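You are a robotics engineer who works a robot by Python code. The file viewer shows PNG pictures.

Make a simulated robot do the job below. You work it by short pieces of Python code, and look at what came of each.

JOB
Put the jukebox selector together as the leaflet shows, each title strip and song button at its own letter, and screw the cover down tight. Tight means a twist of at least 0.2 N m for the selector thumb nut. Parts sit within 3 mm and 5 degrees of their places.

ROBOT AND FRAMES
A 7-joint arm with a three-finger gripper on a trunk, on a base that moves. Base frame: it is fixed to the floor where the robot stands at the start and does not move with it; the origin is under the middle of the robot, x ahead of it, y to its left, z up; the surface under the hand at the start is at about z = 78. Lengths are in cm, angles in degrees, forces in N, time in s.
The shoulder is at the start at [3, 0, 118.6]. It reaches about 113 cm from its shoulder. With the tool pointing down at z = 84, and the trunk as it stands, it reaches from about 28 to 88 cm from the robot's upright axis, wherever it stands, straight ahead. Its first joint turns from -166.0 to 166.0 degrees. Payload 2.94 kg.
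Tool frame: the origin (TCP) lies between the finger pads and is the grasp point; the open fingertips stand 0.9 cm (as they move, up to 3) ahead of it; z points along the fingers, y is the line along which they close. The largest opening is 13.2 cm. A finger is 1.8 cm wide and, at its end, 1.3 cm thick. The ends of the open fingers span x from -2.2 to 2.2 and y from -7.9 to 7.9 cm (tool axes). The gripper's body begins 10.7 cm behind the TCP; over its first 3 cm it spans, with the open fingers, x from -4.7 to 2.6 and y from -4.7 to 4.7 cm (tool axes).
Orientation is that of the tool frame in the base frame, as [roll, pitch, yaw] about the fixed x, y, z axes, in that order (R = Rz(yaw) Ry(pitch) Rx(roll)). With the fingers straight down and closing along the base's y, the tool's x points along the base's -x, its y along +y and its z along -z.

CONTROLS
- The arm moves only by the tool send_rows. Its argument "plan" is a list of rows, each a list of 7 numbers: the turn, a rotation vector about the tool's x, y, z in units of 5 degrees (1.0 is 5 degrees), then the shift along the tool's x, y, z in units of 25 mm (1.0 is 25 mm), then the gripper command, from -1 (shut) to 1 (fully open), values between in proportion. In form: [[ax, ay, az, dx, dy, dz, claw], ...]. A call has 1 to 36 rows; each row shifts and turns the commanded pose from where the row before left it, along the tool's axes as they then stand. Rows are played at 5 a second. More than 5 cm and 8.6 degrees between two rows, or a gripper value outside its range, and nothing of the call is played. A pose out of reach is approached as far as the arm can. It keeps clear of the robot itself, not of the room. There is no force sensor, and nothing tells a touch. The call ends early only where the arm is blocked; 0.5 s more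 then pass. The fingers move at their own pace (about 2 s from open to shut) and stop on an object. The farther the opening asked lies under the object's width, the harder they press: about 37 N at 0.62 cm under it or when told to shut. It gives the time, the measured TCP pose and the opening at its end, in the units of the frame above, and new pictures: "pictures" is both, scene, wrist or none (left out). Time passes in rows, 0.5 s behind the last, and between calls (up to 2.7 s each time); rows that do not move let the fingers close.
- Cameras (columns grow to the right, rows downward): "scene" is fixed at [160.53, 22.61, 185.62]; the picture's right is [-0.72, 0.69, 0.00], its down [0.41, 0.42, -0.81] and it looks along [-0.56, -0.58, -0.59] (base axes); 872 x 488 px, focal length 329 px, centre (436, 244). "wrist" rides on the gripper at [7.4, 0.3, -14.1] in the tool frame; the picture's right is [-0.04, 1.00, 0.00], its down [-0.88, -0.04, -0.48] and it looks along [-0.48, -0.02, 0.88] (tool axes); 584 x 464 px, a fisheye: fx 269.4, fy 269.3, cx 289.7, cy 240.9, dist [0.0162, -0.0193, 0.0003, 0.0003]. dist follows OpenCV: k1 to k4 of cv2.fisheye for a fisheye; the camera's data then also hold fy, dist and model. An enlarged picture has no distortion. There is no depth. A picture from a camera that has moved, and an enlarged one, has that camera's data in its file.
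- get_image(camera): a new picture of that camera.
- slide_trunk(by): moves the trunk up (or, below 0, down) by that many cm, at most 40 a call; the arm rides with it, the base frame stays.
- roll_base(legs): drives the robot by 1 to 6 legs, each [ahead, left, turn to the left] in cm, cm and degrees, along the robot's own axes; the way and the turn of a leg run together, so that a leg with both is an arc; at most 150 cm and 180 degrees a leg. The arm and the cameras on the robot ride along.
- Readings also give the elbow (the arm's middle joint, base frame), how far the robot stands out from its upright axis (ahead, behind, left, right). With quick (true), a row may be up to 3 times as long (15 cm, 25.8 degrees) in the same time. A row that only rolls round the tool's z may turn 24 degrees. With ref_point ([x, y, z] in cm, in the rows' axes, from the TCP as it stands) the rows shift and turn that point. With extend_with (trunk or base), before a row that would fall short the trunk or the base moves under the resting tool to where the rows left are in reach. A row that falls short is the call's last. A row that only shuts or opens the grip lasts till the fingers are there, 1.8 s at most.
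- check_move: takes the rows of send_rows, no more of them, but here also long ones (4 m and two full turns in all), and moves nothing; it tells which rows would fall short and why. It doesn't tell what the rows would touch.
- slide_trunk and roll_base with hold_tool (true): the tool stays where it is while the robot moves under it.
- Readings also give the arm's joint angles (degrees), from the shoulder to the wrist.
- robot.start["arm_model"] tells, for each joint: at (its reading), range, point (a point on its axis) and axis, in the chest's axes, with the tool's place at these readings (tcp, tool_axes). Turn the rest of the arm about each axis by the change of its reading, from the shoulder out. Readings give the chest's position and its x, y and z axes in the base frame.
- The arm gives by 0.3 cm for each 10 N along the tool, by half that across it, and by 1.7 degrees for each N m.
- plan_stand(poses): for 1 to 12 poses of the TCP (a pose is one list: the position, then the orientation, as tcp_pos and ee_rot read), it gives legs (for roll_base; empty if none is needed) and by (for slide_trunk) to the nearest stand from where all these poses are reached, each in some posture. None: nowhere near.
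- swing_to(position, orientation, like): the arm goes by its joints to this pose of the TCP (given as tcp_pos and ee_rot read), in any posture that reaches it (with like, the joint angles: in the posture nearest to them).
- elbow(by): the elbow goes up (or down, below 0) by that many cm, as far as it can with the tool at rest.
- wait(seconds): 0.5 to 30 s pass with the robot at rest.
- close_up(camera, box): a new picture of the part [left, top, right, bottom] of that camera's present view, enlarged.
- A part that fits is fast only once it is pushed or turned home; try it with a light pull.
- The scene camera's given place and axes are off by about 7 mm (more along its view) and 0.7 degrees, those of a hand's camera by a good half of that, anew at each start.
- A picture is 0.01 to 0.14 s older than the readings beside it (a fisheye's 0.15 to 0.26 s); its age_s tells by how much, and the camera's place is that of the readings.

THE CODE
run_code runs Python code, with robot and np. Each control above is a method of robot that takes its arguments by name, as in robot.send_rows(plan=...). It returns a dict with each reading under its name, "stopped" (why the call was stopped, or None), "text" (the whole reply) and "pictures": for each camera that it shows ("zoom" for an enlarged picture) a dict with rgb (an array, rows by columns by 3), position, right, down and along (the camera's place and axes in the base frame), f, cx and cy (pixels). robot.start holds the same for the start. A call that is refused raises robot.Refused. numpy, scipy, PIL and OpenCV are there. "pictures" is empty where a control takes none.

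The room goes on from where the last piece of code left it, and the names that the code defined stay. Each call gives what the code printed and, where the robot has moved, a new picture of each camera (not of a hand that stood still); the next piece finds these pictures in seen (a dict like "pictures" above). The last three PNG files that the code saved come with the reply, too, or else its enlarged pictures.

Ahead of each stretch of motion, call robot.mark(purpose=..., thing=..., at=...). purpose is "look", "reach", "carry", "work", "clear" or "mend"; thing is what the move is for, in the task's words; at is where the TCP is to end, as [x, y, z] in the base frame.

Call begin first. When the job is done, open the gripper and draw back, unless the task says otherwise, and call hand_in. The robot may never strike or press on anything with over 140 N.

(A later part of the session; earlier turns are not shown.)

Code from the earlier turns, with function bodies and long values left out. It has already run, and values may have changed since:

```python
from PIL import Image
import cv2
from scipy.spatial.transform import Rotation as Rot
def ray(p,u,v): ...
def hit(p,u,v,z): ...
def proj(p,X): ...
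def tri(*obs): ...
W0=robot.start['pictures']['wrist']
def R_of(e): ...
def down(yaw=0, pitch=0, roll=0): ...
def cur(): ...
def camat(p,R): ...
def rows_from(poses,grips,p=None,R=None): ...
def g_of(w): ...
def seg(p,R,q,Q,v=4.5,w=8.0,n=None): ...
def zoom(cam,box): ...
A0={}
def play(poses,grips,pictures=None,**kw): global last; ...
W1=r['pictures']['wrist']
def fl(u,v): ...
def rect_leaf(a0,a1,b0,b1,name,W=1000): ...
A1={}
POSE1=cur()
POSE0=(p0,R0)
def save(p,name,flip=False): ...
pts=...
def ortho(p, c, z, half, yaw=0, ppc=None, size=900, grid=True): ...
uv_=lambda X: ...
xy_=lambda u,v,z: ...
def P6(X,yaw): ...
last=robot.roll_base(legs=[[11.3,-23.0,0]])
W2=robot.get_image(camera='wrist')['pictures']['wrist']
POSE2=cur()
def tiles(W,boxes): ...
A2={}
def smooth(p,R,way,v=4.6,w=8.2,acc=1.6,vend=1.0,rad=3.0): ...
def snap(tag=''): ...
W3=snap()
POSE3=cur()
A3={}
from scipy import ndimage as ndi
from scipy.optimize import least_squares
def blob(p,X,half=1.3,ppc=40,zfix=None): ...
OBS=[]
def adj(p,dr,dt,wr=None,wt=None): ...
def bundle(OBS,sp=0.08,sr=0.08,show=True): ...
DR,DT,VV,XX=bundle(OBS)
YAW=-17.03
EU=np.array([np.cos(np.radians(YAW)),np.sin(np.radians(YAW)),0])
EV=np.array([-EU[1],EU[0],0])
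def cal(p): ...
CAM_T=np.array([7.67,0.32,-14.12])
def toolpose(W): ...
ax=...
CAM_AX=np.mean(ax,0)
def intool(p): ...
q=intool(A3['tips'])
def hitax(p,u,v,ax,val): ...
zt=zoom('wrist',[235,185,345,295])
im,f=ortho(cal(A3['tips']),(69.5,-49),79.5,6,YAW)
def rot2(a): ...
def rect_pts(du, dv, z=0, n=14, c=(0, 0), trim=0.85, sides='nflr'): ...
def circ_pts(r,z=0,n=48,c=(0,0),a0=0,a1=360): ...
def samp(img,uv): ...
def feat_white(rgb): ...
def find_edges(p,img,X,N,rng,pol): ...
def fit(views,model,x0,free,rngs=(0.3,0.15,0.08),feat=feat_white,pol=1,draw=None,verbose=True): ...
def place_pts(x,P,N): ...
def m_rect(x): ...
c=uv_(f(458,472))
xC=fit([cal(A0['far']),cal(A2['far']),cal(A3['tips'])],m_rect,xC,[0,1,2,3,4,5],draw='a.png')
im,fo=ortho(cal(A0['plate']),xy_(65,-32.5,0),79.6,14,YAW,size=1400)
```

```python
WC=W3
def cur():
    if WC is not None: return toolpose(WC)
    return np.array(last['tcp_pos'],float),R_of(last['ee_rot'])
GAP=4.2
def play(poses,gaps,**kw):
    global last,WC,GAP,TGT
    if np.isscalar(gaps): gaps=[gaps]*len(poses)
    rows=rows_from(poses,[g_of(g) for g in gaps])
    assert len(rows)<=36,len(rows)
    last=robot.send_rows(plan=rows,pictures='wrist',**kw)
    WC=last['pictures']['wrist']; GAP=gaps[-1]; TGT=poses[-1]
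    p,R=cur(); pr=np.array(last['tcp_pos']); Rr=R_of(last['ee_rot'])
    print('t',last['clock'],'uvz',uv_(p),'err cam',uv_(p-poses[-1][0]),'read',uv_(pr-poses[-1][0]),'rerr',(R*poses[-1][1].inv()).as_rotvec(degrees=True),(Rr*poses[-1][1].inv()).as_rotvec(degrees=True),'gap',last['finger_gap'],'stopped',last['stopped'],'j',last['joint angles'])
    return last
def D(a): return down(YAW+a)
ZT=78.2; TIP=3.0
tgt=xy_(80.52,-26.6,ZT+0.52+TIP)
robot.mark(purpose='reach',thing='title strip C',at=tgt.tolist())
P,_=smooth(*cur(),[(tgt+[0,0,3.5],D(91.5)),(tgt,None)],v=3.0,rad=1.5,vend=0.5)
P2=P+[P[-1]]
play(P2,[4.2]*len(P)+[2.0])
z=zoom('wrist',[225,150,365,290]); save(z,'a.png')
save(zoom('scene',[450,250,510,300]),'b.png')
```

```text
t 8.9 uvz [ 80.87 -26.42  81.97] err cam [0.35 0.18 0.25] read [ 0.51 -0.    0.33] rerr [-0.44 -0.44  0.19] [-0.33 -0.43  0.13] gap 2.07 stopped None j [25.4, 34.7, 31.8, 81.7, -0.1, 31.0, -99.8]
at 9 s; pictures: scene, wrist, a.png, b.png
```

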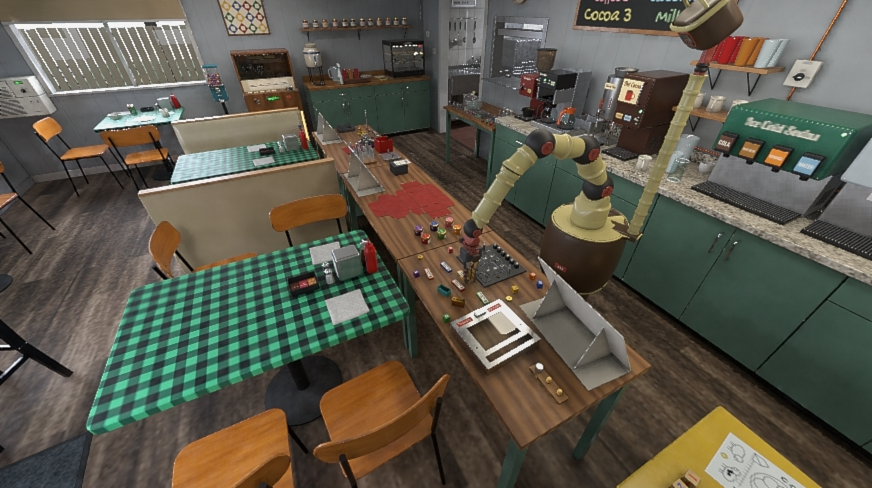

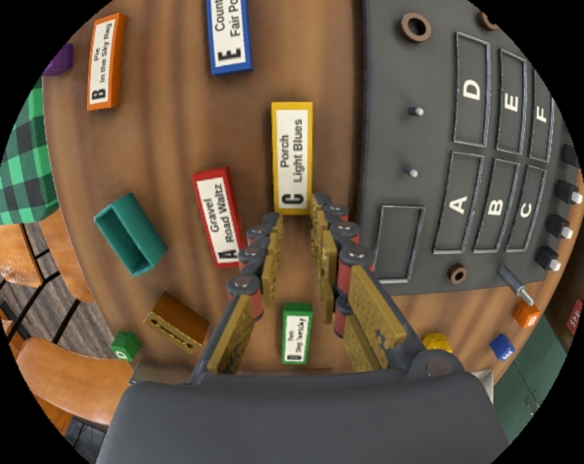

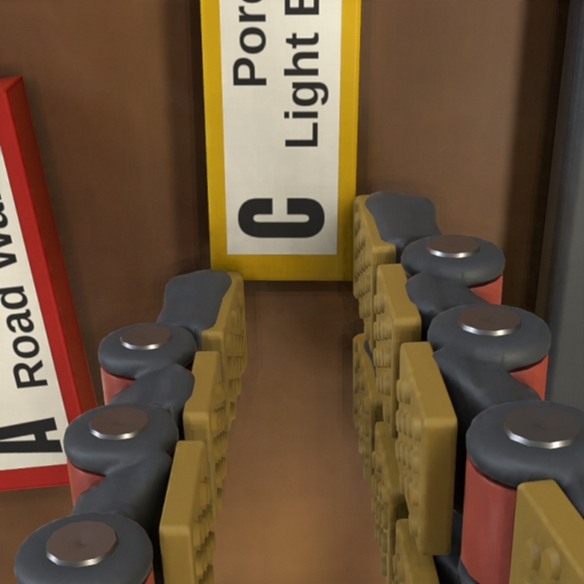

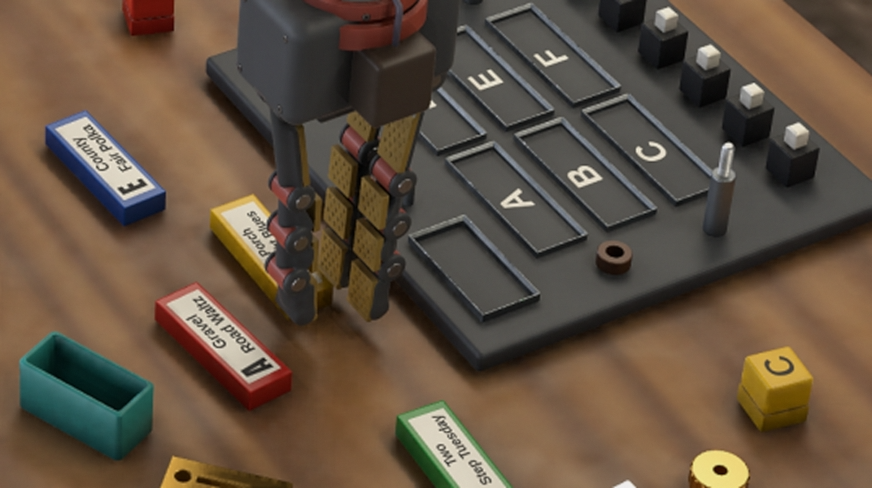

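```python
W4=WC
A4={'tips':zoom('wrist',[235,170,355,290]),'strip':zoom('wrist',[225,90,365,230]),'plate':zoom('wrist',[380,20,570,290]),'red':zoom('wrist',[150,150,290,290])}
c=uv_(hit(cal(W4),292,158,79.36)); print(c)
x=fit([cal(A4['strip'])],m_rect,[*c,1.5,1.9,6.57],[0,1,2,3])
for k in 'ABCDE':
    uv,a=blob(cal(A4['plate']),XX[k]); print(k,uv_(hit(cal(A4['plate']),*uv,79.34)-XX[k]))
xa=uv_(hit(cal(A2['far']),*proj(cal(A2['far']),hit(cal(W2),202,181,79.36)),79.36))
xA=fit([cal(A2['far']),cal(A0['far'])],m_rect,[*xa,5,1.9,6.57],[0,1,3],rngs=(.5,.3,.15))
fit([cal(A4['red'])],m_rect,xA,[0,1,2,3])
Image.fromarray(cv2.resize(A4['tips']['rgb'],None,fx=2,fy=2,interpolation=cv2.INTER_CUBIC)).save('a.png')
S4=zoom('scene',[455,272,490,298]); save(S4,'b.png')
print(last['text'])
print([uv_(p).round(2).tolist() for p,_ in P2])
```

```text
[ 81.24 -31.24  79.36]
fit [ 81.2  -31.04  79.27  -0.01   1.9    6.57] med res 0.13 inl 56 / 56
A [-0.05  0.28 -0.  ]
B [-0.09  0.29 -0.  ]
C [-0.15  0.3  -0.  ]
D [-0.04  0.25 -0.  ]
E [-0.09  0.26 -0.  ]
fit [ 85.73 -27.09  79.36   6.45   1.9    6.57] med res 0.19 inl 45 / 48
fit [ 85.72 -26.76  79.23   6.12   1.9    6.57] med res 0.14 inl 19 / 19
clock: 8.9
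tcp_pos: [69.69, -49.17, 82.05]
ee_rot: [-179.5, -0.2, -105.4]
finger_gap: 2.07
joint angles: [25.4, 34.7, 31.8, 81.7, -0.1, 31.0, -99.8]
elbow: [46.03, -38.19, 142.2]
joints allow a turn about the tool's z of: [270.0, -70.0]
trunk travel left (down, up): [-25.0, 29.0]
robot x, y, heading: [11.34, -23.0, -0.2]
stands out: [64.3, 29.0, 27.0, 35.3]
chest position: [12.06, -23.44, 118.55]
chest axes: [[1.0, 0.0017, -0.0043], [-0.0017, 1.0, 0.0009], [0.0043, -0.0009, 1.0]]
[[80.8, -26.3, 87.64], [80.55, -26.57, 84.86], [80.52, -26.6, 82.75], [80.52, -26.6, 81.72], [80.52, -26.6, 81.72]]
at 9 s; pictures: a.png, b.png
```

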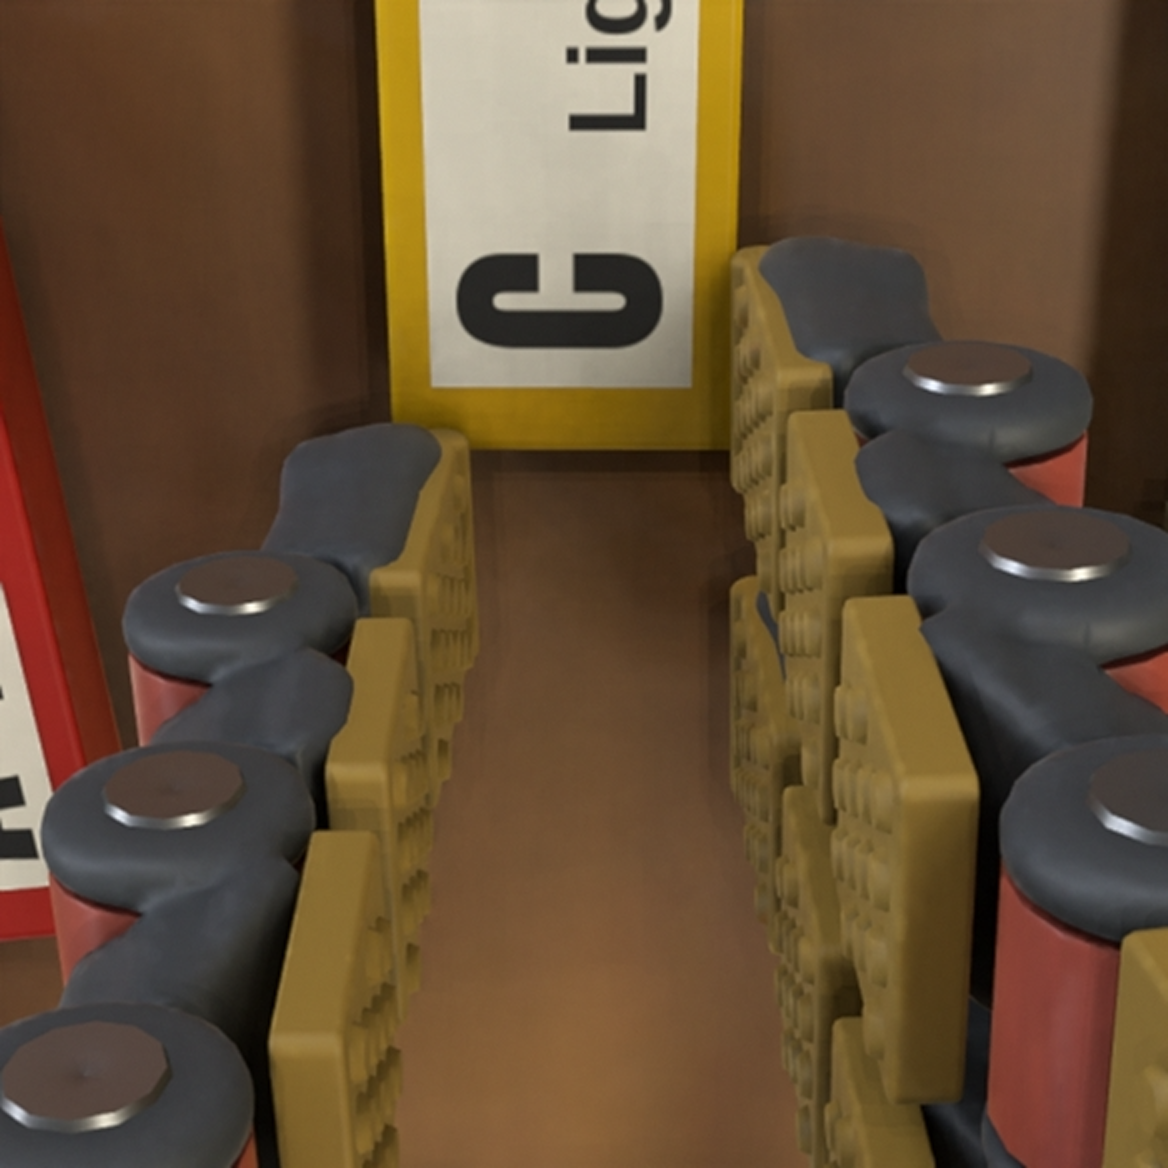

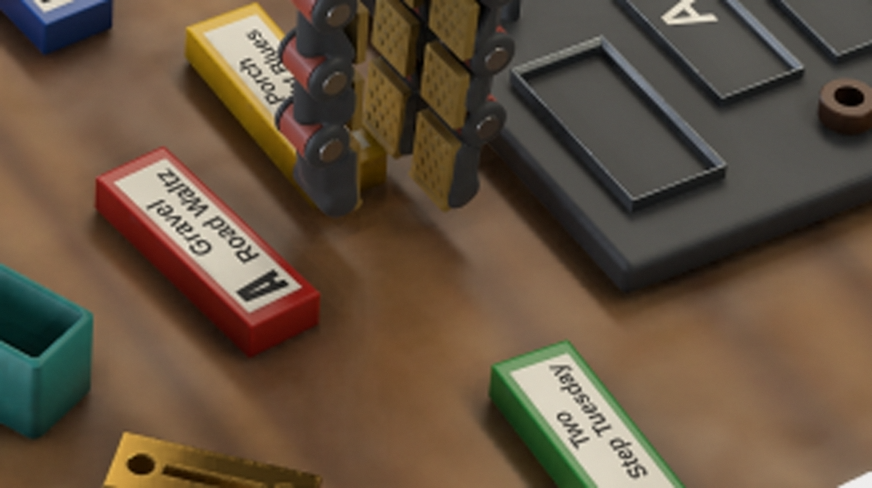

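```python
A4['p1']=zoom('wrist',[385,0,535,150]);A4['p2']=zoom('wrist',[390,140,550,310])
for k in 'ABCDE':
    uv,a=blob(cal(A4['plate']),XX[k]); OBS.append((4,A4['plate'],k,uv))
def overlay(p,Xs,name,scale=2,col=(255,0,255),r=2):
    im=cv2.resize(p['rgb'],None,fx=scale,fy=scale,interpolation=cv2.INTER_CUBIC)
    for u in proj(p,np.array(Xs)):
        if np.all(np.abs(u)<5000):
            u=(u+.5)*scale-.5; cv2.circle(im,(int(round(u[0]*16)),int(round(u[1]*16))),int(r*16),col,-1,cv2.LINE_AA,4)
    Image.fromarray(im).save(name)
overlay(cal(A4['p1']),list(XX.values()),'a.png',1.5);overlay(cal(A4['p2']),list(XX.values()),'b.png',1.5)
q=intool(A0['left'])
for uv,x in [((412,17),2.2),((393,132),.4),((386,174),-.4),((367,272),-2.2)]:
    print('open',uv,hitax(q,*uv,0,x),hitax(q,*uv,1,6.6),hit(q,*uv,0.9))
q=intool(A4['tips'])
for uv,x in [((232,216),.9),((239,322),-.9),((367,125),2.2),((367,240),.4),((366,291),-.4),((366,388),-2.2),((209,285),.9),((205,310),.9),((191,383),.9),((186,417),.9),((171,520),.9)]:
    print(uv,hitax(q,*uv,0,x),hit(q,*uv,3.0))
```

```text
open (412, 17) [2.2  6.7  0.99] [2.28 6.6  0.76] [2.23 6.66 0.9 ]
open (393, 132) [0.4  6.62 0.77] [0.42 6.6  0.73] [0.34 6.68 0.9 ]
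open (386, 174) [-0.4   6.67  0.89] [-0.31  6.6   0.72] [-0.41  6.68  0.9 ]
open (367, 272) [-2.2  6.6  0.8] [-2.2  6.6  0.8] [-2.26  6.64  0.9 ]
(232, 216) [ 0.9  -1.    2.98] [ 0.89 -1.    3.  ]
(239, 322) [-0.9  -0.99  3.04] [-0.88 -0.99  3.  ]
(367, 125) [2.2  1.02 3.05] [2.22 1.01 3.  ]
(367, 240) [0.4  1.01 3.06] [0.42 1.01 3.  ]
(366, 291) [-0.4   0.99  2.95] [-0.42  0.99  3.  ]
(366, 388) [-2.2   0.99  3.11] [-2.14  0.98  3.  ]
(209, 285) [ 0.9  -1.24  0.57] [-0.23 -1.41  3.  ]
(205, 310) [ 0.9  -1.26 -0.18] [-0.65 -1.5   3.  ]
(191, 383) [ 0.9  -1.33 -2.05] [-1.94 -1.81  3.  ]
(186, 417) [ 0.9  -1.35 -2.8 ] [-2.56 -1.93  3.  ]
(171, 520) [ 0.9  -1.38 -4.7 ] [-4.58 -2.33  3.  ]
at 9 s; pictures: a.png, b.png
```

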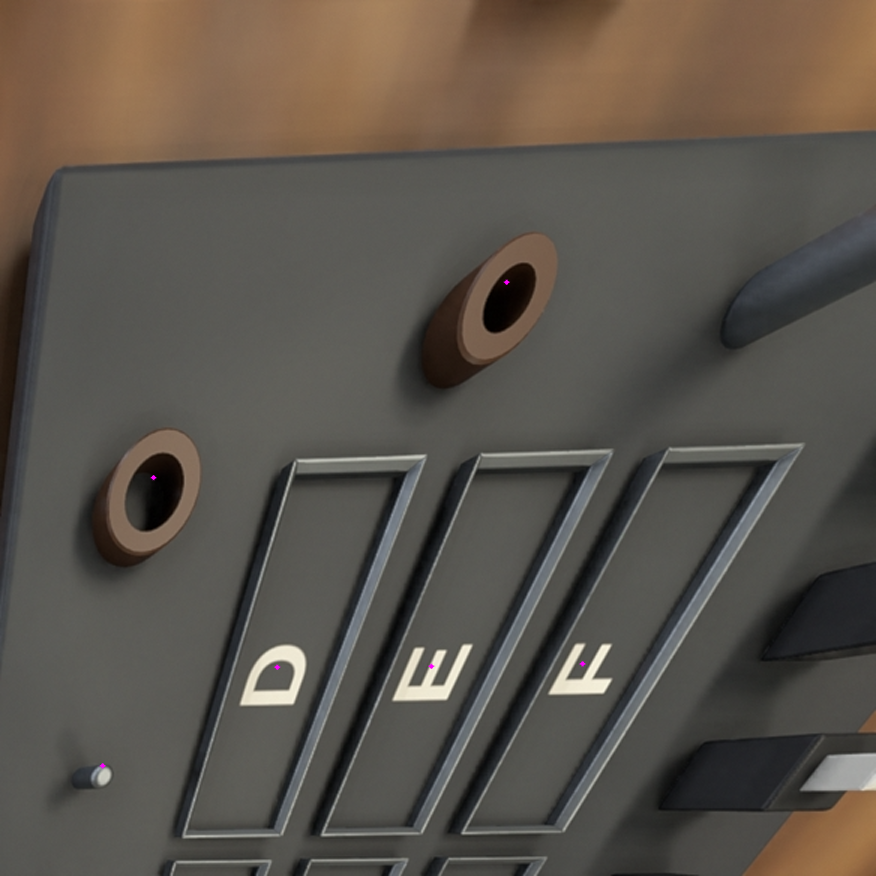

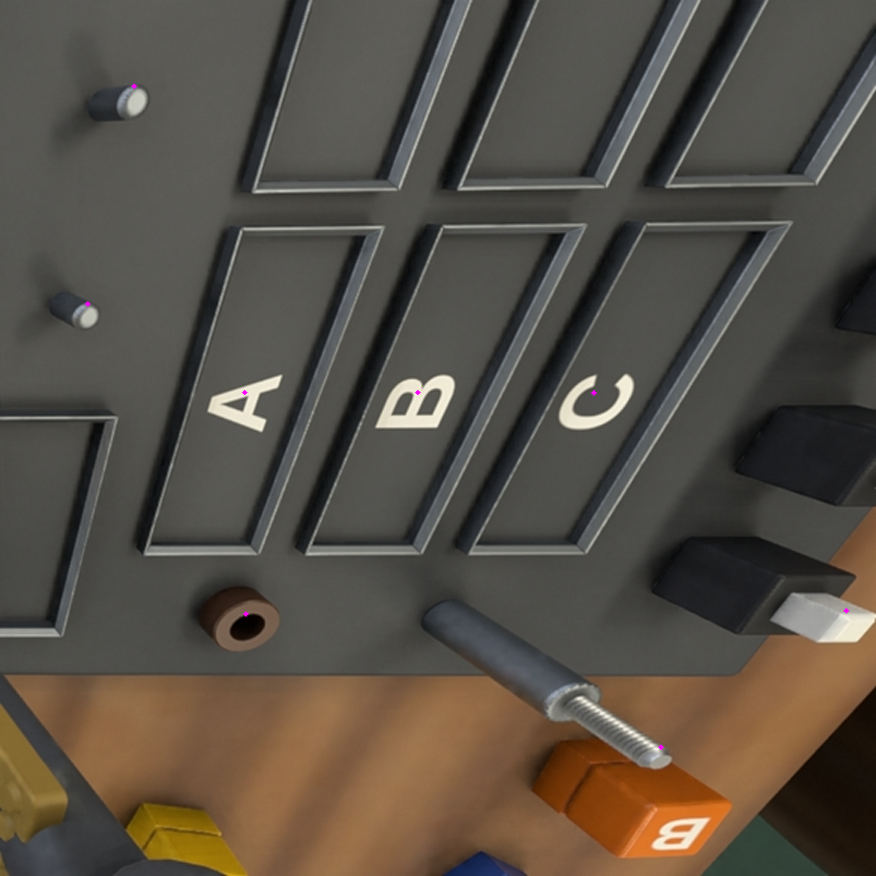

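```python
for k,uv in dict(can=(153,493),lampR=(509,298),pinR=(103,776)).items(): OBS.append((4,A4['p1'],k,np.array(uv,float)/1.5))
for k,uv in dict(lampL=(248,625),pinL=(87,316),studL=(658,761)).items(): OBS.append((4,A4['p2'],k,np.array(uv,float)/1.5))
_dr,_dt,VV,XX2=bundle(OBS,sp=0.15,sr=0.15)
```

```text
rms 0.4740007741693872 dr [ 0.63 -0.2  -0.21] dt [-0.26 -0.13 -0.31] sd [0.14 0.2  0.22 0.22 0.23 0.27]
0 [ 0.08  0.12  0.02 -0.01  0.01 -0.03]
1 [ 0.05  0.02  0.01  0.1  -0.09 -0.11]
2 [-0.04  0.   -0.01 -0.2   0.09  0.14]
3 [ 0.07 -0.11 -0.03  0.09  0.09  0.04]
4 [-0.06 -0.04  0.03 -0.   -0.1  -0.03]
A [ 57.11 -47.31  79.16] [ 68.46 -28.51  79.16] [0.2  0.19 0.33]
B [ 53.17 -46.06  79.17] [ 64.33 -28.47  79.17] [0.19 0.19 0.33]
C [ 49.18 -44.79  79.17] [ 60.14 -28.43  79.17] [0.19 0.2  0.33]
D [ 54.61 -55.67  79.16] [ 68.52 -37.24  79.16] [0.22 0.22 0.33]
E [ 50.61 -54.4   79.17] [ 64.32 -37.19  79.17] [0.21 0.22 0.33]
F [ 46.74 -53.2   79.17] [ 60.27 -37.18  79.17] [0.21 0.22 0.33]
can [ 58.09 -60.4   79.75] [ 73.23 -40.74  79.75] [0.23 0.23 0.33]
lampL [ 57.33 -41.06  79.86] [ 66.84 -22.47  79.86] [0.19 0.18 0.33]
lampR [ 51.2  -61.09  79.86] [ 66.84 -43.41  79.86] [0.24 0.24 0.33]
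pinL [ 61.01 -51.01  80.44] [ 73.28 -30.91  80.44] [0.21 0.2  0.33]
pinR [ 59.85 -54.82  80.44] [ 73.28 -34.89  80.44] [0.22 0.22 0.33]
sA [ 45.47 -39.05  81.95] [ 54.92 -24.02  81.95] [0.18 0.19 0.33]
sB [ 44.42 -42.46  81.95] [ 54.91 -27.59  81.95] [0.19 0.2  0.33]
sC [ 43.34 -45.88  81.95] [ 54.88 -31.17  81.95] [0.2  0.21 0.33]
sD [ 42.3  -49.29  81.95] [ 54.88 -34.74  81.95] [0.2  0.22 0.33]
sE [ 41.27 -52.73  81.94] [ 54.9  -38.33  81.94] [0.21 0.23 0.33]
sF [ 40.21 -56.12  81.96] [ 54.88 -41.89  81.96] [0.22 0.24 0.33]
studL [ 51.75 -39.1   84.48] [ 60.93 -22.23  84.48] [0.18 0.18 0.32]
studR [ 45.46 -59.53  84.49] [ 60.9  -43.6   84.49] [0.23 0.24 0.32]
at 9 s; pictures: none, as the robot has not moved
```

```python
LM={}
def contour_edgelets(p,X,half,ppc=50,n=40,shift_to=None):
    im,f=ortho(p,X[:2],X[2],half,YAW,ppc)
    g=cv2.GaussianBlur(im.astype(np.float32).min(2),(0,0),1.0); th=(np.percentile(g,30)+np.percentile(g,98))/2
    lab,nn=ndi.label(g>th); a=[(lab==i).sum() for i in range(1,nn+1)]; m=lab==1+int(np.argmax(a))
    cs,_=cv2.findContours(m.astype(np.uint8),cv2.RETR_LIST,cv2.CHAIN_APPROX_NONE)
    c=np.concatenate([k[:,0] for k in cs]); c=c[np.linspace(0,len(c)-1,n).astype(int)]
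    gs=cv2.GaussianBlur(g,(0,0),1.5); gy,gx=np.gradient(gs); gy0,gx0=np.gradient(g)
    P=[];N=[]
    for j,i in c:
        d=-np.array([gx[i,j],gy[i,j]]); d/=np.linalg.norm(d); t=(g[i,j]-th)/max(np.hypot(gx0[i,j],gy0[i,j]),1e-3); t=np.clip(t,-1.5,1.5)
        Q=f(j+d[0]*t,i+d[1]*t); P.append(Q); N.append(-d[1]*EU-d[0]*EV)
    P=np.array(P);N=np.array(N)
    if shift_to is not None:
        ci,cj=ndi.center_of_mass(m); P+=shift_to-f(cj,ci)
    return P,N
for k in 'ABCDEF':
    LM[k]=(*contour_edgelets(cal(A0['plate']),XX[k],1.15,shift_to=XX[k]),1)
def at(X,PN,yaw=0):
    M=rot2(YAW+yaw); return X+PN[0]@M.T,PN[1]@M.T
def vadj(p,v): return adj(p,DR,DT,v[:3],v[3:])
# sizes of the sockets and stems from several views
def m_circ(x): return place_pts([x[0],x[1],x[2],0],*circ_pts(x[3]))
rgbf=lambda a:a.astype(np.float32)
redf=lambda a:a[...,0].astype(np.float32)
for k,ro,ri in(('can',1.07,.63),('lampR',.83,.42),('lampL',.83,.42)):
    vs=[cal(A2['plate']),cal(A3['plate'])]+([cal(A0['plate'])] if k!='lampR' else [])
    xo=fit(vs,m_circ,[*uv_(XX[k]),ro],[0,1,2,3],feat=redf,pol=1,rngs=(.2,.12,.08))
    xi=fit(vs,m_circ,[*uv_(XX[k]),ri],[0,1,2,3],feat=redf,pol=-1,rngs=(.2,.12,.08))
for k in('sA','sC','sE'):
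    fit([cal(A0['plate']),cal(A2['plate']),cal(A1['plate'])],m_rect,[*uv_(XX[k]),0,.8,.8],[0,1,2,4,5],rngs=(.2,.12,.08))
```

```text
fit [ 73.45 -40.81  80.17   1.03] med res 0.15 inl 134 / 134
fit [ 73.44 -40.8   80.24   0.64] med res 0.14 inl 144 / 144
fit [ 67.09 -43.5   80.24   0.83] med res 0.27 inl 96 / 96
fit [ 67.1  -43.48  80.28   0.44] med res 0.14 inl 96 / 96
fit [ 67.09 -22.62  80.18   0.85] med res 0.17 inl 144 / 144
fit [ 67.1  -22.61  80.21   0.43] med res 0.13 inl 144 / 144
fit [ 55.23 -24.07  82.07   0.     0.83   0.83] med res 0.2 inl 166 / 168
fit [ 55.21 -31.29  82.11   0.     0.88   0.82] med res 0.25 inl 164 / 167
fit [ 55.22 -38.5   82.11   0.     0.9    0.84] med res 0.28 inl 168 / 168
at 9 s; pictures: none, as the robot has not moved
```

```python
def wadj(p,w,c0):
    # turn by w[:3] (deg) about the point c0, then shift by w[3:]
    Rw=Rot.from_rotvec(w[:3],degrees=True); q=dict(p)
    q['position']=c0+Rw.apply(p['position']-c0)+w[3:]
    for k in('right','down','along'): q[k]=Rw.apply(p[k])
    return q
def inview(p,X,m=8):
    uv=proj(p,X); H,W=p['rgb'].shape[:2]
    return (uv[:,0]>m)&(uv[:,0]<W-m)&(uv[:,1]>m)&(uv[:,1]<H-m)&((X-p['position'])@p['along']>1)
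def locfit(views,keys,w0=None,rngs=(.45,.25,.12,.08),sr=0.15,sp=0.4,verbose=True,vis=None):
    views=[cal(p) for p in views]; c0=views[0]['position']
    w=np.zeros(6) if w0 is None else np.array(w0,float)
    F=[{1:feat_white(p['rgb']),2:redf(p['rgb']),-2:redf(p['rgb']),0:rgbf(p['rgb'])} for p in views]
    for rng in rngs:
        E=[]
        for k in keys:
            X,N,pol=LM[k]; best=None
            for i,p in enumerate(views):
                q=wadj(p,w,c0); iv=inview(q,X)
                if vis is not None: iv&=vis(X)
                sc=iv.sum()*p['f']**0.2
                if iv.sum()>=6 and (best is None or sc>best[0]): best=(sc,i,q,iv)
            if best is None: continue
            _,i,q,iv=best; X=X[iv];N=N[iv]
            e,ok=find_edges(q,F[i][pol],X,N,min(rng,0.3) if len(k)==1 else rng,np.sign(pol))
            t=proj(q,X+0.01*np.cross(N,[0,0,1.]))-proj(q,X); t/=np.linalg.norm(t,axis=1)[:,None]; n=np.stack([t[:,1],-t[:,0]],1)
            s=np.abs(np.sum((proj(q,X+0.01*N)-proj(q,X))*n,1))*100
            E.append((k,i,X[ok],e[ok],n[ok],s[ok]))
        def parts(w):
            Q=[wadj(p,w,c0) for p in views]
            return [np.sum((proj(Q[i],X)-e)*n,1)/s for k,i,X,e,n,s in E]
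        fs=max(0.02,rng/4)
        def fun(w):
            r=np.concatenate(parts(w))/fs
            r=np.sign(r)*np.sqrt(np.log1p(r*r))
            return np.r_[r*0.5,w[:3]/sr,w[3:]/sp]
        w=least_squares(fun,w).x
    if verbose: print('loc rot',w[:3],'shift uvz',uv_(w[3:]),{e[0]:'%d/%d'%((np.abs(r)<.03).sum(),len(r)) for e,r in zip(E,parts(w))})
    return w,c0
LOC={}
SETS={0:[A0['plate']],1:[A1['plate']],2:[A2['plate'],A2['plate2']],3:[A3['plate'],A3['p1'],A3['p2'],A3['p3'],A3['p4']],4:[A4['p1'],A4['p2']]}
for i,vs in SETS.items(): LOC[i]=locfit(vs,'ABCDEF',w0=np.r_[0,0,0,-.27*EV] if i==4 else None)
LV=lambda i,p: wadj(cal(p),*LOC[i])
PL={}
for k,ro,ri in(('can',1.05,.64),('lampR',.84,.43),('lampL',.84,.43)):
    vs=[LV(2,A2['plate']),LV(3,A3['plate']),LV(4,A4['p2' if k=='lampL' else 'p1'])]+([LV(0,A0['plate'])] if k!='lampR' else [])
    xo=fit(vs,m_circ,[*uv_(XX[k])[:2],80.15,ro],[0,1,2,3],feat=redf,pol=1,rngs=(.2,.12,.08))
    xi=fit(vs,m_circ,[*uv_(XX[k])[:2],80.15,ri],[0,1,2,3],feat=redf,pol=-1,rngs=(.2,.12,.08)); PL[k]=(xo,xi)
for k in('sA','sB','sC','sD','sE','sF'):
    PL[k]=fit([LV(0,A0['plate']),LV(2,A2['plate']),LV(1,A1['plate']),LV(3,A3['plate'])],m_rect,[*uv_(XX[k]),0,.8,.8],[0,1,2,4,5],rngs=(.2,.12,.08))
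```

```text
loc rot [0.02 0.08 0.03] shift uvz [ 0.    0.02 -0.02] {'A': '40/40', 'B': '40/40', 'C': '40/40', 'D': '40/40', 'E': '39/40', 'F': '38/40'}
loc rot [ 0.03  0.06 -0.03] shift uvz [ 0.14 -0.03 -0.05] {'A': '36/40', 'B': '37/40', 'C': '35/40', 'D': '36/40', 'E': '35/40', 'F': '37/40'}
loc rot [ 0.04 -0.05  0.03] shift uvz [-0.14 -0.02  0.06] {'A': '40/40', 'B': '40/40', 'C': '39/40', 'D': '40/40', 'E': '40/40', 'F': '40/40'}
loc rot [0.04 0.06 0.02] shift uvz [ 0.1   0.01 -0.07] {'A': '40/40', 'B': '40/40', 'C': '40/40', 'D': '40/40', 'E': '40/40', 'F': '40/40'}
loc rot [-0.13 -0.26  0.04] shift uvz [-0.07 -0.25 -0.01] {'A': '40/40', 'B': '40/40', 'C': '40/40', 'D': '37/40', 'E': '40/40', 'F': '40/40'}
fit [ 73.47 -40.81  80.02   1.03] med res 0.26 inl 177 / 183
fit [ 73.48 -40.79  80.09   0.65] med res 0.16 inl 192 / 192
fit [ 67.08 -43.51  80.07   0.82] med res 0.36 inl 136 / 144
fit [ 67.1  -43.5   80.1    0.45] med res 0.17 inl 144 / 144
fit [ 67.06 -22.56  80.08   0.83] med res 0.26 inl 192 / 192
fit [ 67.07 -22.56  80.11   0.44] med res 0.12 inl 192 / 192
fit [ 55.11 -24.09  82.17   0.     0.82   0.83] med res 0.14 inl 224 / 224
fit [ 55.12 -27.69  82.18   0.     0.82   0.84] med res 0.14 inl 223 / 223
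fit [ 55.13 -31.28  82.18   0.     0.82   0.82] med res 0.14 inl 216 / 216
fit [ 55.14 -34.87  82.18   0.     0.82   0.81] med res 0.16 inl 210 / 210
fit [ 55.14 -38.46  82.19   0.     0.82   0.82] med res 0.23 inl 212 / 221
fit [ 55.14 -42.04  82.18   0.     0.85   0.81] med res 0.21 inl 195 / 206
at 9 s; pictures: none, as the robot has not moved
```

```python
SOCK={'can':(73.47,-40.80,80.1,.645,1.03),'lampR':(67.09,-43.50,80.1,.445,.83),'lampL':(67.07,-22.56,80.1,.445,.83)}
for k,(u,v,z,ri,ro) in SOCK.items(): LM[k]=(*at(xy_(u,v,z),circ_pts(ri,n=32)),-2)
STEM={c:np.array([55.115+0.005*i,-24.09-3.591*i,82.18]) for i,c in enumerate('ABCDEF')}
for c,s in STEM.items(): LM['s'+c]=(*at(xy_(*s),rect_pts(.82,.82,n=6,trim=.6)),1)
KEYS=list(LM)
FIX=None
def gripper_mask(gap):
    # rough silhouette of the hand in the wrist picture
    q=intool(WC); m=np.zeros((464,584),np.uint8)
    h=gap/2
    for (x0,x1,s) in((-1.1,1.1,-1),(-2.4,2.4,1)):
        V=np.array([(x,s*y,z) for x in(x0,x1) for y,z in((h-.1,3.1),(h+1.4,3.1),(h+2.3,0),(h+2.6,-5),(max(h,1.5),-5),(4.7,-10.7),(2,-10.7))])
        cv2.fillConvexPoly(m,cv2.convexHull(proj(q,V).astype(np.int32)),1)
    m[372:]=1
    return m
def get_tiles(Xs,size=150):
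    W=cal(WC); boxes=[]; cs=[]
    for X in Xs:
        uv=proj(W,X); lo=uv.min(0)-5; hi=uv.max(0)+5
        if hi[0]<10 or lo[0]>574 or hi[1]<10 or lo[1]>372: continue
        if np.hypot(*(uv.mean(0)-[290,241]))>290: continue
        cs.append((np.maximum(lo,0),np.minimum(hi,[584,464])))
    for lo,hi in cs:
        for b in boxes:
            l=np.minimum(b[0],lo);h=np.maximum(b[1],hi)
            if (h-l).max()<=size: b[0],b[1]=l,h; break
        else: boxes.append([lo,hi])
    out=[]
    for lo,hi in boxes:
        s=max((hi-lo).max()+14,98); c=(lo+hi)/2; c=np.clip(c,s/2,np.array([584,464])-s/2)
        out.append(zoom('wrist',[c[0]-s/2,c[1]-s/2,c[0]+s/2,c[1]+s/2]))
    return out
def locate(keys=None,hide=(),w0=None,**kw):
    global FIX,TILES
    keys=[k for k in (keys or KEYS) if k not in hide]
    m=gripper_mask(last['finger_gap']); W=cal(WC)
    def vis(X):
        uv=np.round(proj(W,X)).astype(int); ok=(uv[:,0]>=0)&(uv[:,0]<584)&(uv[:,1]>=0)&(uv[:,1]<464)
        r=np.zeros(len(X),bool); r[ok]=m[uv[ok,1],uv[ok,0]]==0
        return r
    keys=[k for k in keys if vis(LM[k][0]).sum()>=10]
    TILES=get_tiles([LM[k][0] for k in keys])
    w,c0=locfit(TILES,keys,w0=w0,vis=vis,**kw); FIX=(id(WC),w,c0)
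    p,R=cur()
    print(' true uvz',uv_(p),'vs target',uv_(p-TGT[0]),'tilt/yaw',uv_((R*TGT[1].inv()).as_rotvec(degrees=True)))
def fixed(p):
    q=cal(p)
    return wadj(q,FIX[1],FIX[2]) if FIX and FIX[0]==id(WC) else q
KEEP=[]
def cur():
    p,R=toolpose(WC); KEEP.append(WC) if not KEEP or KEEP[-1] is not WC else None
    if FIX and FIX[0]==id(WC):
        Rw=Rot.from_rotvec(FIX[1][:3],degrees=True); return FIX[2]+Rw.apply(p-FIX[2])+FIX[1][3:],Rw*R
    return p,R
locate()
xC=fit([fixed(A4['strip'])],m_rect,[81.2,-31.2,79.3,0,1.9,6.57],[0,1,2,3])
tgt=xy_(xC[0],xC[1],ZT+0.2+TIP)
robot.mark(purpose='mend',thing='title strip C',at=tgt.tolist())
p,R=cur()
P,_=smooth(p,R,[(tgt,D(90+xC[3]))],v=2.0,vend=0.5)
play([(p,R)]+P,3.6)
locate()
z=zoom('wrist',[225,140,365,290]); save(z,'a.png')
fit([fixed(z)],m_rect,xC,[0,1,2,3])
```

```text
loc rot [-0.07 -0.33 -0.03] shift uvz [-0.08 -0.29  0.02] {'A': '39/40', 'B': '40/40', 'C': '39/40', 'D': '40/40', 'E': '40/40', 'F': '39/40', 'can': '32/32', 'lampR': '32/32', 'lampL': '27/32', 'sA': '19/24', 'sB': '16/24', 'sC': '13/18'}
 true uvz [ 80.88 -26.7   81.99] vs target [ 0.36 -0.1   0.27] tilt/yaw [-0.26 -0.88  0.16]
fit [ 81.23 -31.32  79.29  -0.06   1.9    6.57] med res 0.14 inl 56 / 56
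t 12.2 uvz [ 80.97 -31.04  81.15] err cam [-0.26  0.28 -0.25] read [-0.07 -0.08 -0.21] rerr [ 0.57  0.94 -0.01] [ 0.54  1.09 -0.1 ] gap 3.71 stopped None j [29.7, 37.5, 30.7, 78.9, 0.2, 33.8, -102.5]
loc rot [-0.17 -0.28 -0.1 ] shift uvz [-0.1  -0.29  0.08] {'A': '40/40', 'B': '40/40', 'C': '40/40', 'D': '36/40', 'E': '38/40', 'F': '36/40', 'can': '32/32', 'lampR': '32/32', 'lampL': '14/15', 'sA': '14/21', 'sB': '13/21', 'sC': '12/20', 'sD': '11/18'}
 true uvz [ 80.97 -31.35  81.22] vs target [-0.26 -0.03 -0.18] tilt/yaw [ 0.19  0.75 -0.11]
fit [ 81.17 -31.56  79.77   0.95   1.9    6.57] med res 1.31 inl 25 / 53
at 12 s; pictures: scene, wrist, a.png
```

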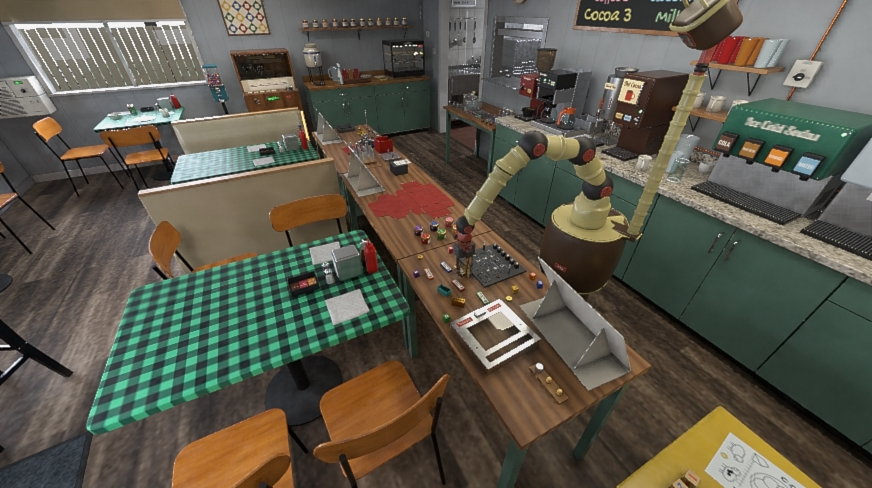

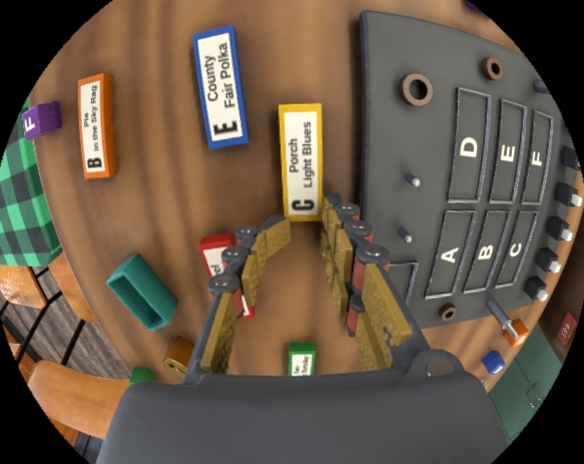

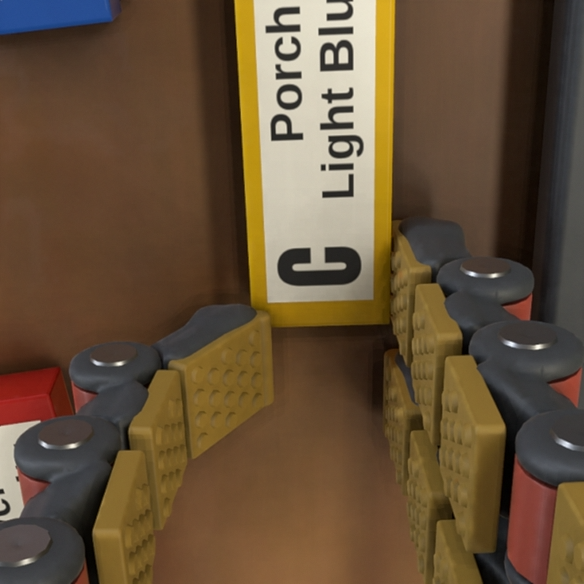

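```python
W5=WC
print(last['text'])
S5=zoom('scene',[450,265,485,291]); save(S5,'b.png')
A5={'tips':zoom('wrist',[235,175,355,295]),'strip':zoom('wrist',[230,90,370,230]),'blue':zoom('wrist',[150,20,290,160]),'red':zoom('wrist',[170,210,290,330]),'box':zoom('wrist',[90,240,220,380]),'edge':zoom('wrist',[300,0,440,140])}
Image.fromarray(cv2.resize(A5['tips']['rgb'],None,fx=2,fy=2,interpolation=cv2.INTER_CUBIC)).save('a.png')
c=uv_(hit(fixed(W5),302,162,79.33)); xC=fit([fixed(A5['strip'])],m_rect,[*c,0,1.9,6.57],[0,1,2,3],rngs=(.4,.2,.1))
save(A5['blue'],'c.png')
```

```text
clock: 12.2
tcp_pos: [68.4, -53.79, 81.19]
ee_rot: [178.8, 0.2, -107.2]
finger_gap: 3.71
joint angles: [29.7, 37.5, 30.7, 78.9, 0.2, 33.8, -102.5]
elbow: [45.87, -41.0, 140.86]
joints allow a turn about the tool's z of: [270.0, -70.0]
trunk travel left (down, up): [-25.0, 29.0]
robot x, y, heading: [11.34, -23.0, -0.2]
stands out: [63.8, 29.0, 27.0, 40.1]
chest position: [12.08, -23.3, 118.53]
chest axes: [[1.0, 0.0018, -0.0046], [-0.0018, 1.0, 0.0015], [0.0046, -0.0015, 1.0]]
fit [ 80.53 -35.81  79.33  -0.14   1.9    6.57] med res 0.1 inl 56 / 56
at 12 s; pictures: b.png, a.png, c.png
```

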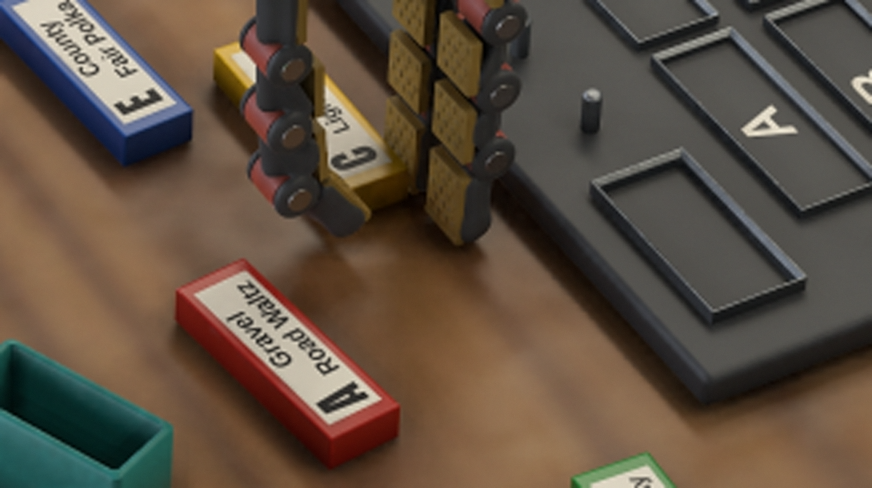

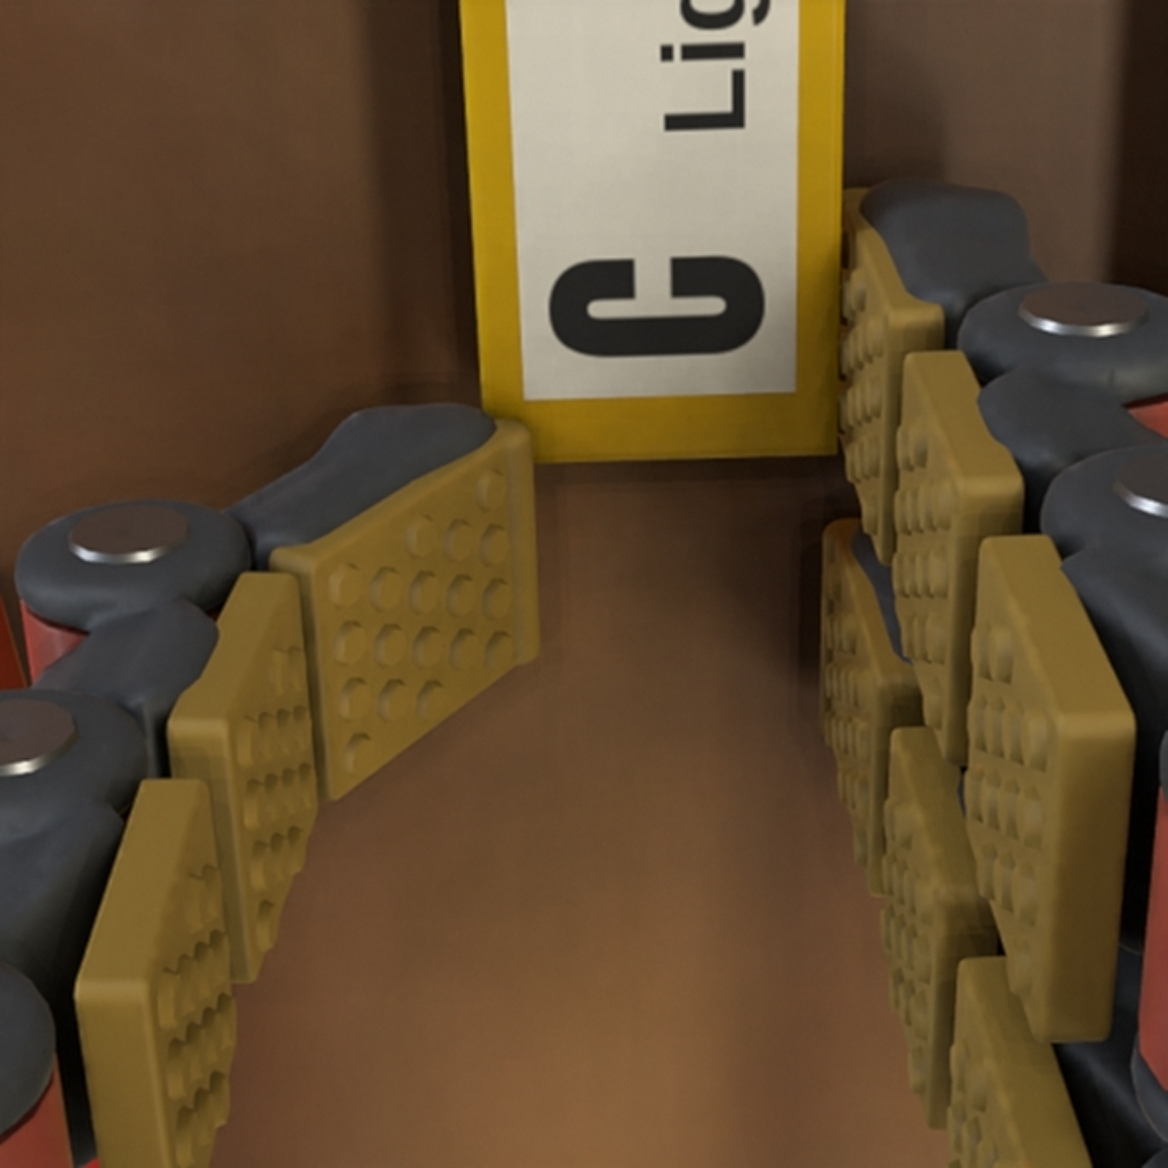

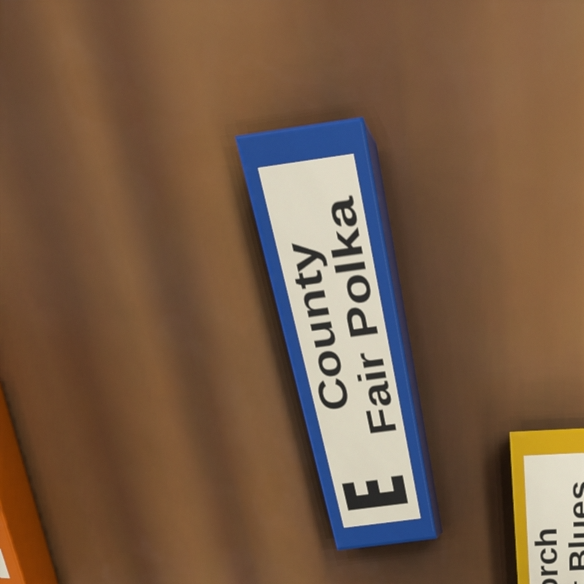

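```python
print(len(P))
p,R=cur()
hov=xy_(xC[0],xC[1],ZT+TIP+3.0)
robot.mark(purpose='mend',thing='title strip C',at=hov.tolist())
P,_=smooth(p,R,[(p+[0,0,3.0],D(90)),(hov,D(90+xC[3]))],v=2.0,vend=0.5,rad=0.8)
play(P,np.interp(np.arange(len(P)),[1,3],[3.6,4.2]).tolist())
locate()
z=zoom('wrist',[220,130,380,290]); save(z,'a.png')
xC=fit([fixed(z)],m_rect,xC,[0,1,2,3])
save(zoom('scene',[440,255,490,292]),'b.png')
```

```text
4
t 13.7 uvz [ 80.62 -35.57  83.78] err cam [ 0.09  0.24 -0.42] read [ 0.14  0.11 -0.37] rerr [ 0.09 -0.1   0.08] [ 0.19 -0.06 -0.03] gap 4.14 stopped None j [33.8, 35.2, 30.1, 79.7, 0.4, 34.8, -106.8]
loc rot [ 0.12 -0.25 -0.12] shift uvz [-0.14 -0.24 -0.02] {'B': '37/40', 'C': '35/40', 'D': '38/40', 'E': '39/40', 'F': '36/40', 'can': '32/32', 'lampR': '32/32', 'sA': '21/24', 'sB': '20/24', 'sC': '20/24', 'sD': '18/22', 'sE': '15/22', 'sF': '15/18'}
 true uvz [ 80.54 -35.77  83.78] vs target [ 0.01  0.04 -0.42] tilt/yaw [ 0.3  -0.27 -0.03]
fit [ 80.56 -35.84  79.33  -0.78   1.9    6.57] med res 0.2 inl 56 / 56
at 14 s; pictures: scene, wrist, a.png, b.png
```

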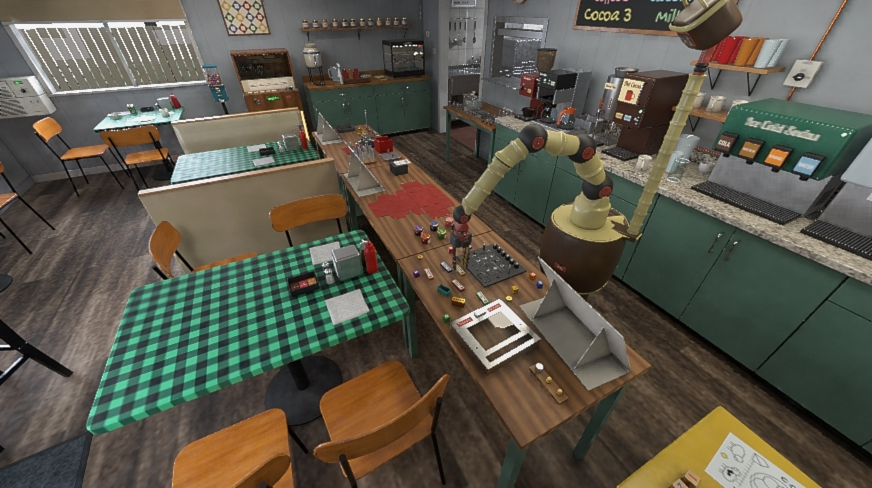

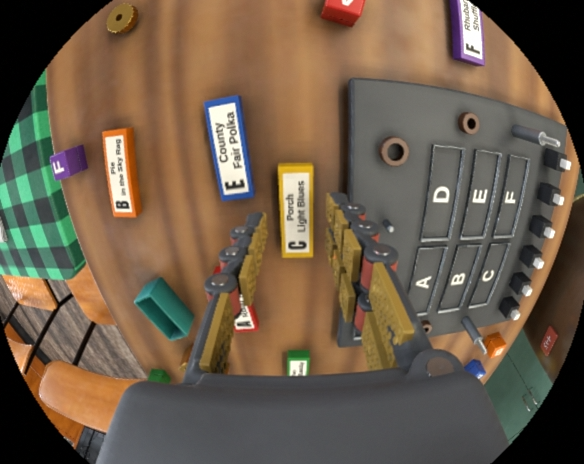

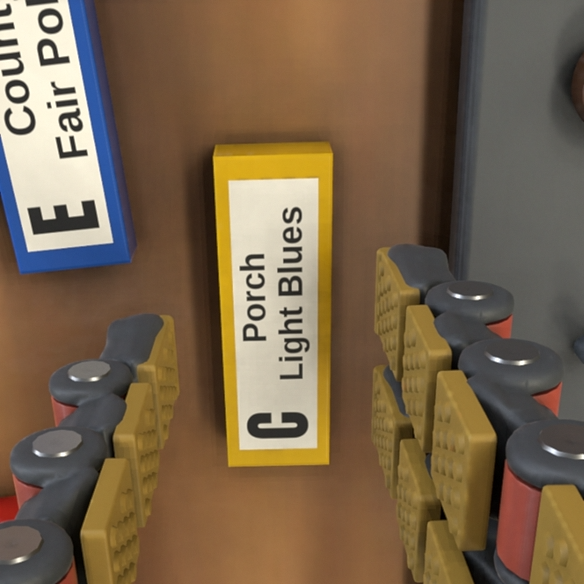

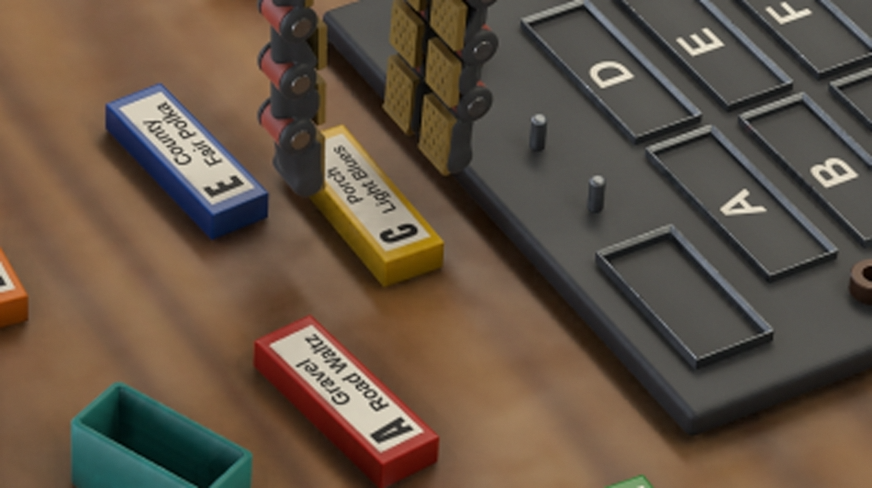

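```python
yel=lambda a:(a[...,0].astype(np.float32)+a[...,1]-2*a[...,2])
xo=fit([fixed(z)],lambda x:place_pts(x,*rect_pts(x[4],x[5],sides='nfl')),[*xC[:4],2.5,7.5],[4,5],feat=rgbf,pol=0,rngs=(.12,.08))
v0=LV(0,A0['plate'])
x0=fit([v0],m_rect,[80.5,-26.6,79.33,1.5,1.9,6.57],[0,1,3])
for zz in(78.1,78.25):
    fit([v0],lambda x:place_pts(x,*rect_pts(x[4],x[5],sides='n')),[x0[0],x0[1],zz,x0[3],xo[4],xo[5]],[2],feat=rgbf,pol=0,rngs=(.2,.1))
tgt=xy_(xC[0],xC[1],81.45)
robot.mark(purpose='mend',thing='title strip C',at=tgt.tolist())
P,_=smooth(*cur(),[(tgt,D(90+xC[3]))],v=1.2,vend=0.3)
play(P,4.2)
locate()
z=zoom('wrist',[220,130,380,290]); save(z,'a.png')
xC=fit([fixed(z)],m_rect,xC,[0,1,2,3])
save(zoom('scene',[445,262,485,292]),'b.png')
```

```text
fit [ 80.56 -35.84  79.33  -0.78   2.48   7.53] med res 0.18 inl 42 / 42
fit [ 80.5  -26.52  79.33   1.36   1.9    6.57] med res 0.08 inl 56 / 56
fit [ 80.5  -26.52  78.14   1.36   2.48   7.53] med res 0.07 inl 14 / 14
fit [ 80.5  -26.52  78.15   1.36   2.48   7.53] med res 0.13 inl 14 / 14
t 15.0 uvz [ 80.65 -35.66  81.79] err cam [0.09 0.17 0.34] read [ 0.25 -0.02  0.27] rerr [-0.16  0.37  0.14] [0.06 0.51 0.1 ] gap 4.14 stopped None j [33.6, 37.3, 30.5, 78.5, -0.5, 33.7, -105.4]
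loc rot [ 0.09 -0.22 -0.16] shift uvz [-0.1  -0.23 -0.1 ] {'B': '34/40', 'C': '35/40', 'D': '39/39', 'E': '38/40', 'F': '26/40', 'can': '32/32', 'lampR': '32/32', 'sA': '21/24', 'sB': '20/24', 'sC': '15/23', 'sD': '16/22', 'sE': '22/24', 'sF': '18/20'}
 true uvz [ 80.62 -35.86  81.71] vs target [ 0.05 -0.02  0.26] tilt/yaw [-0.11  0.13 -0.02]
fit [ 80.58 -35.86  79.34  -0.84   1.9    6.57] med res 0.19 inl 56 / 56
at 15 s; pictures: scene, wrist, a.png, b.png
```

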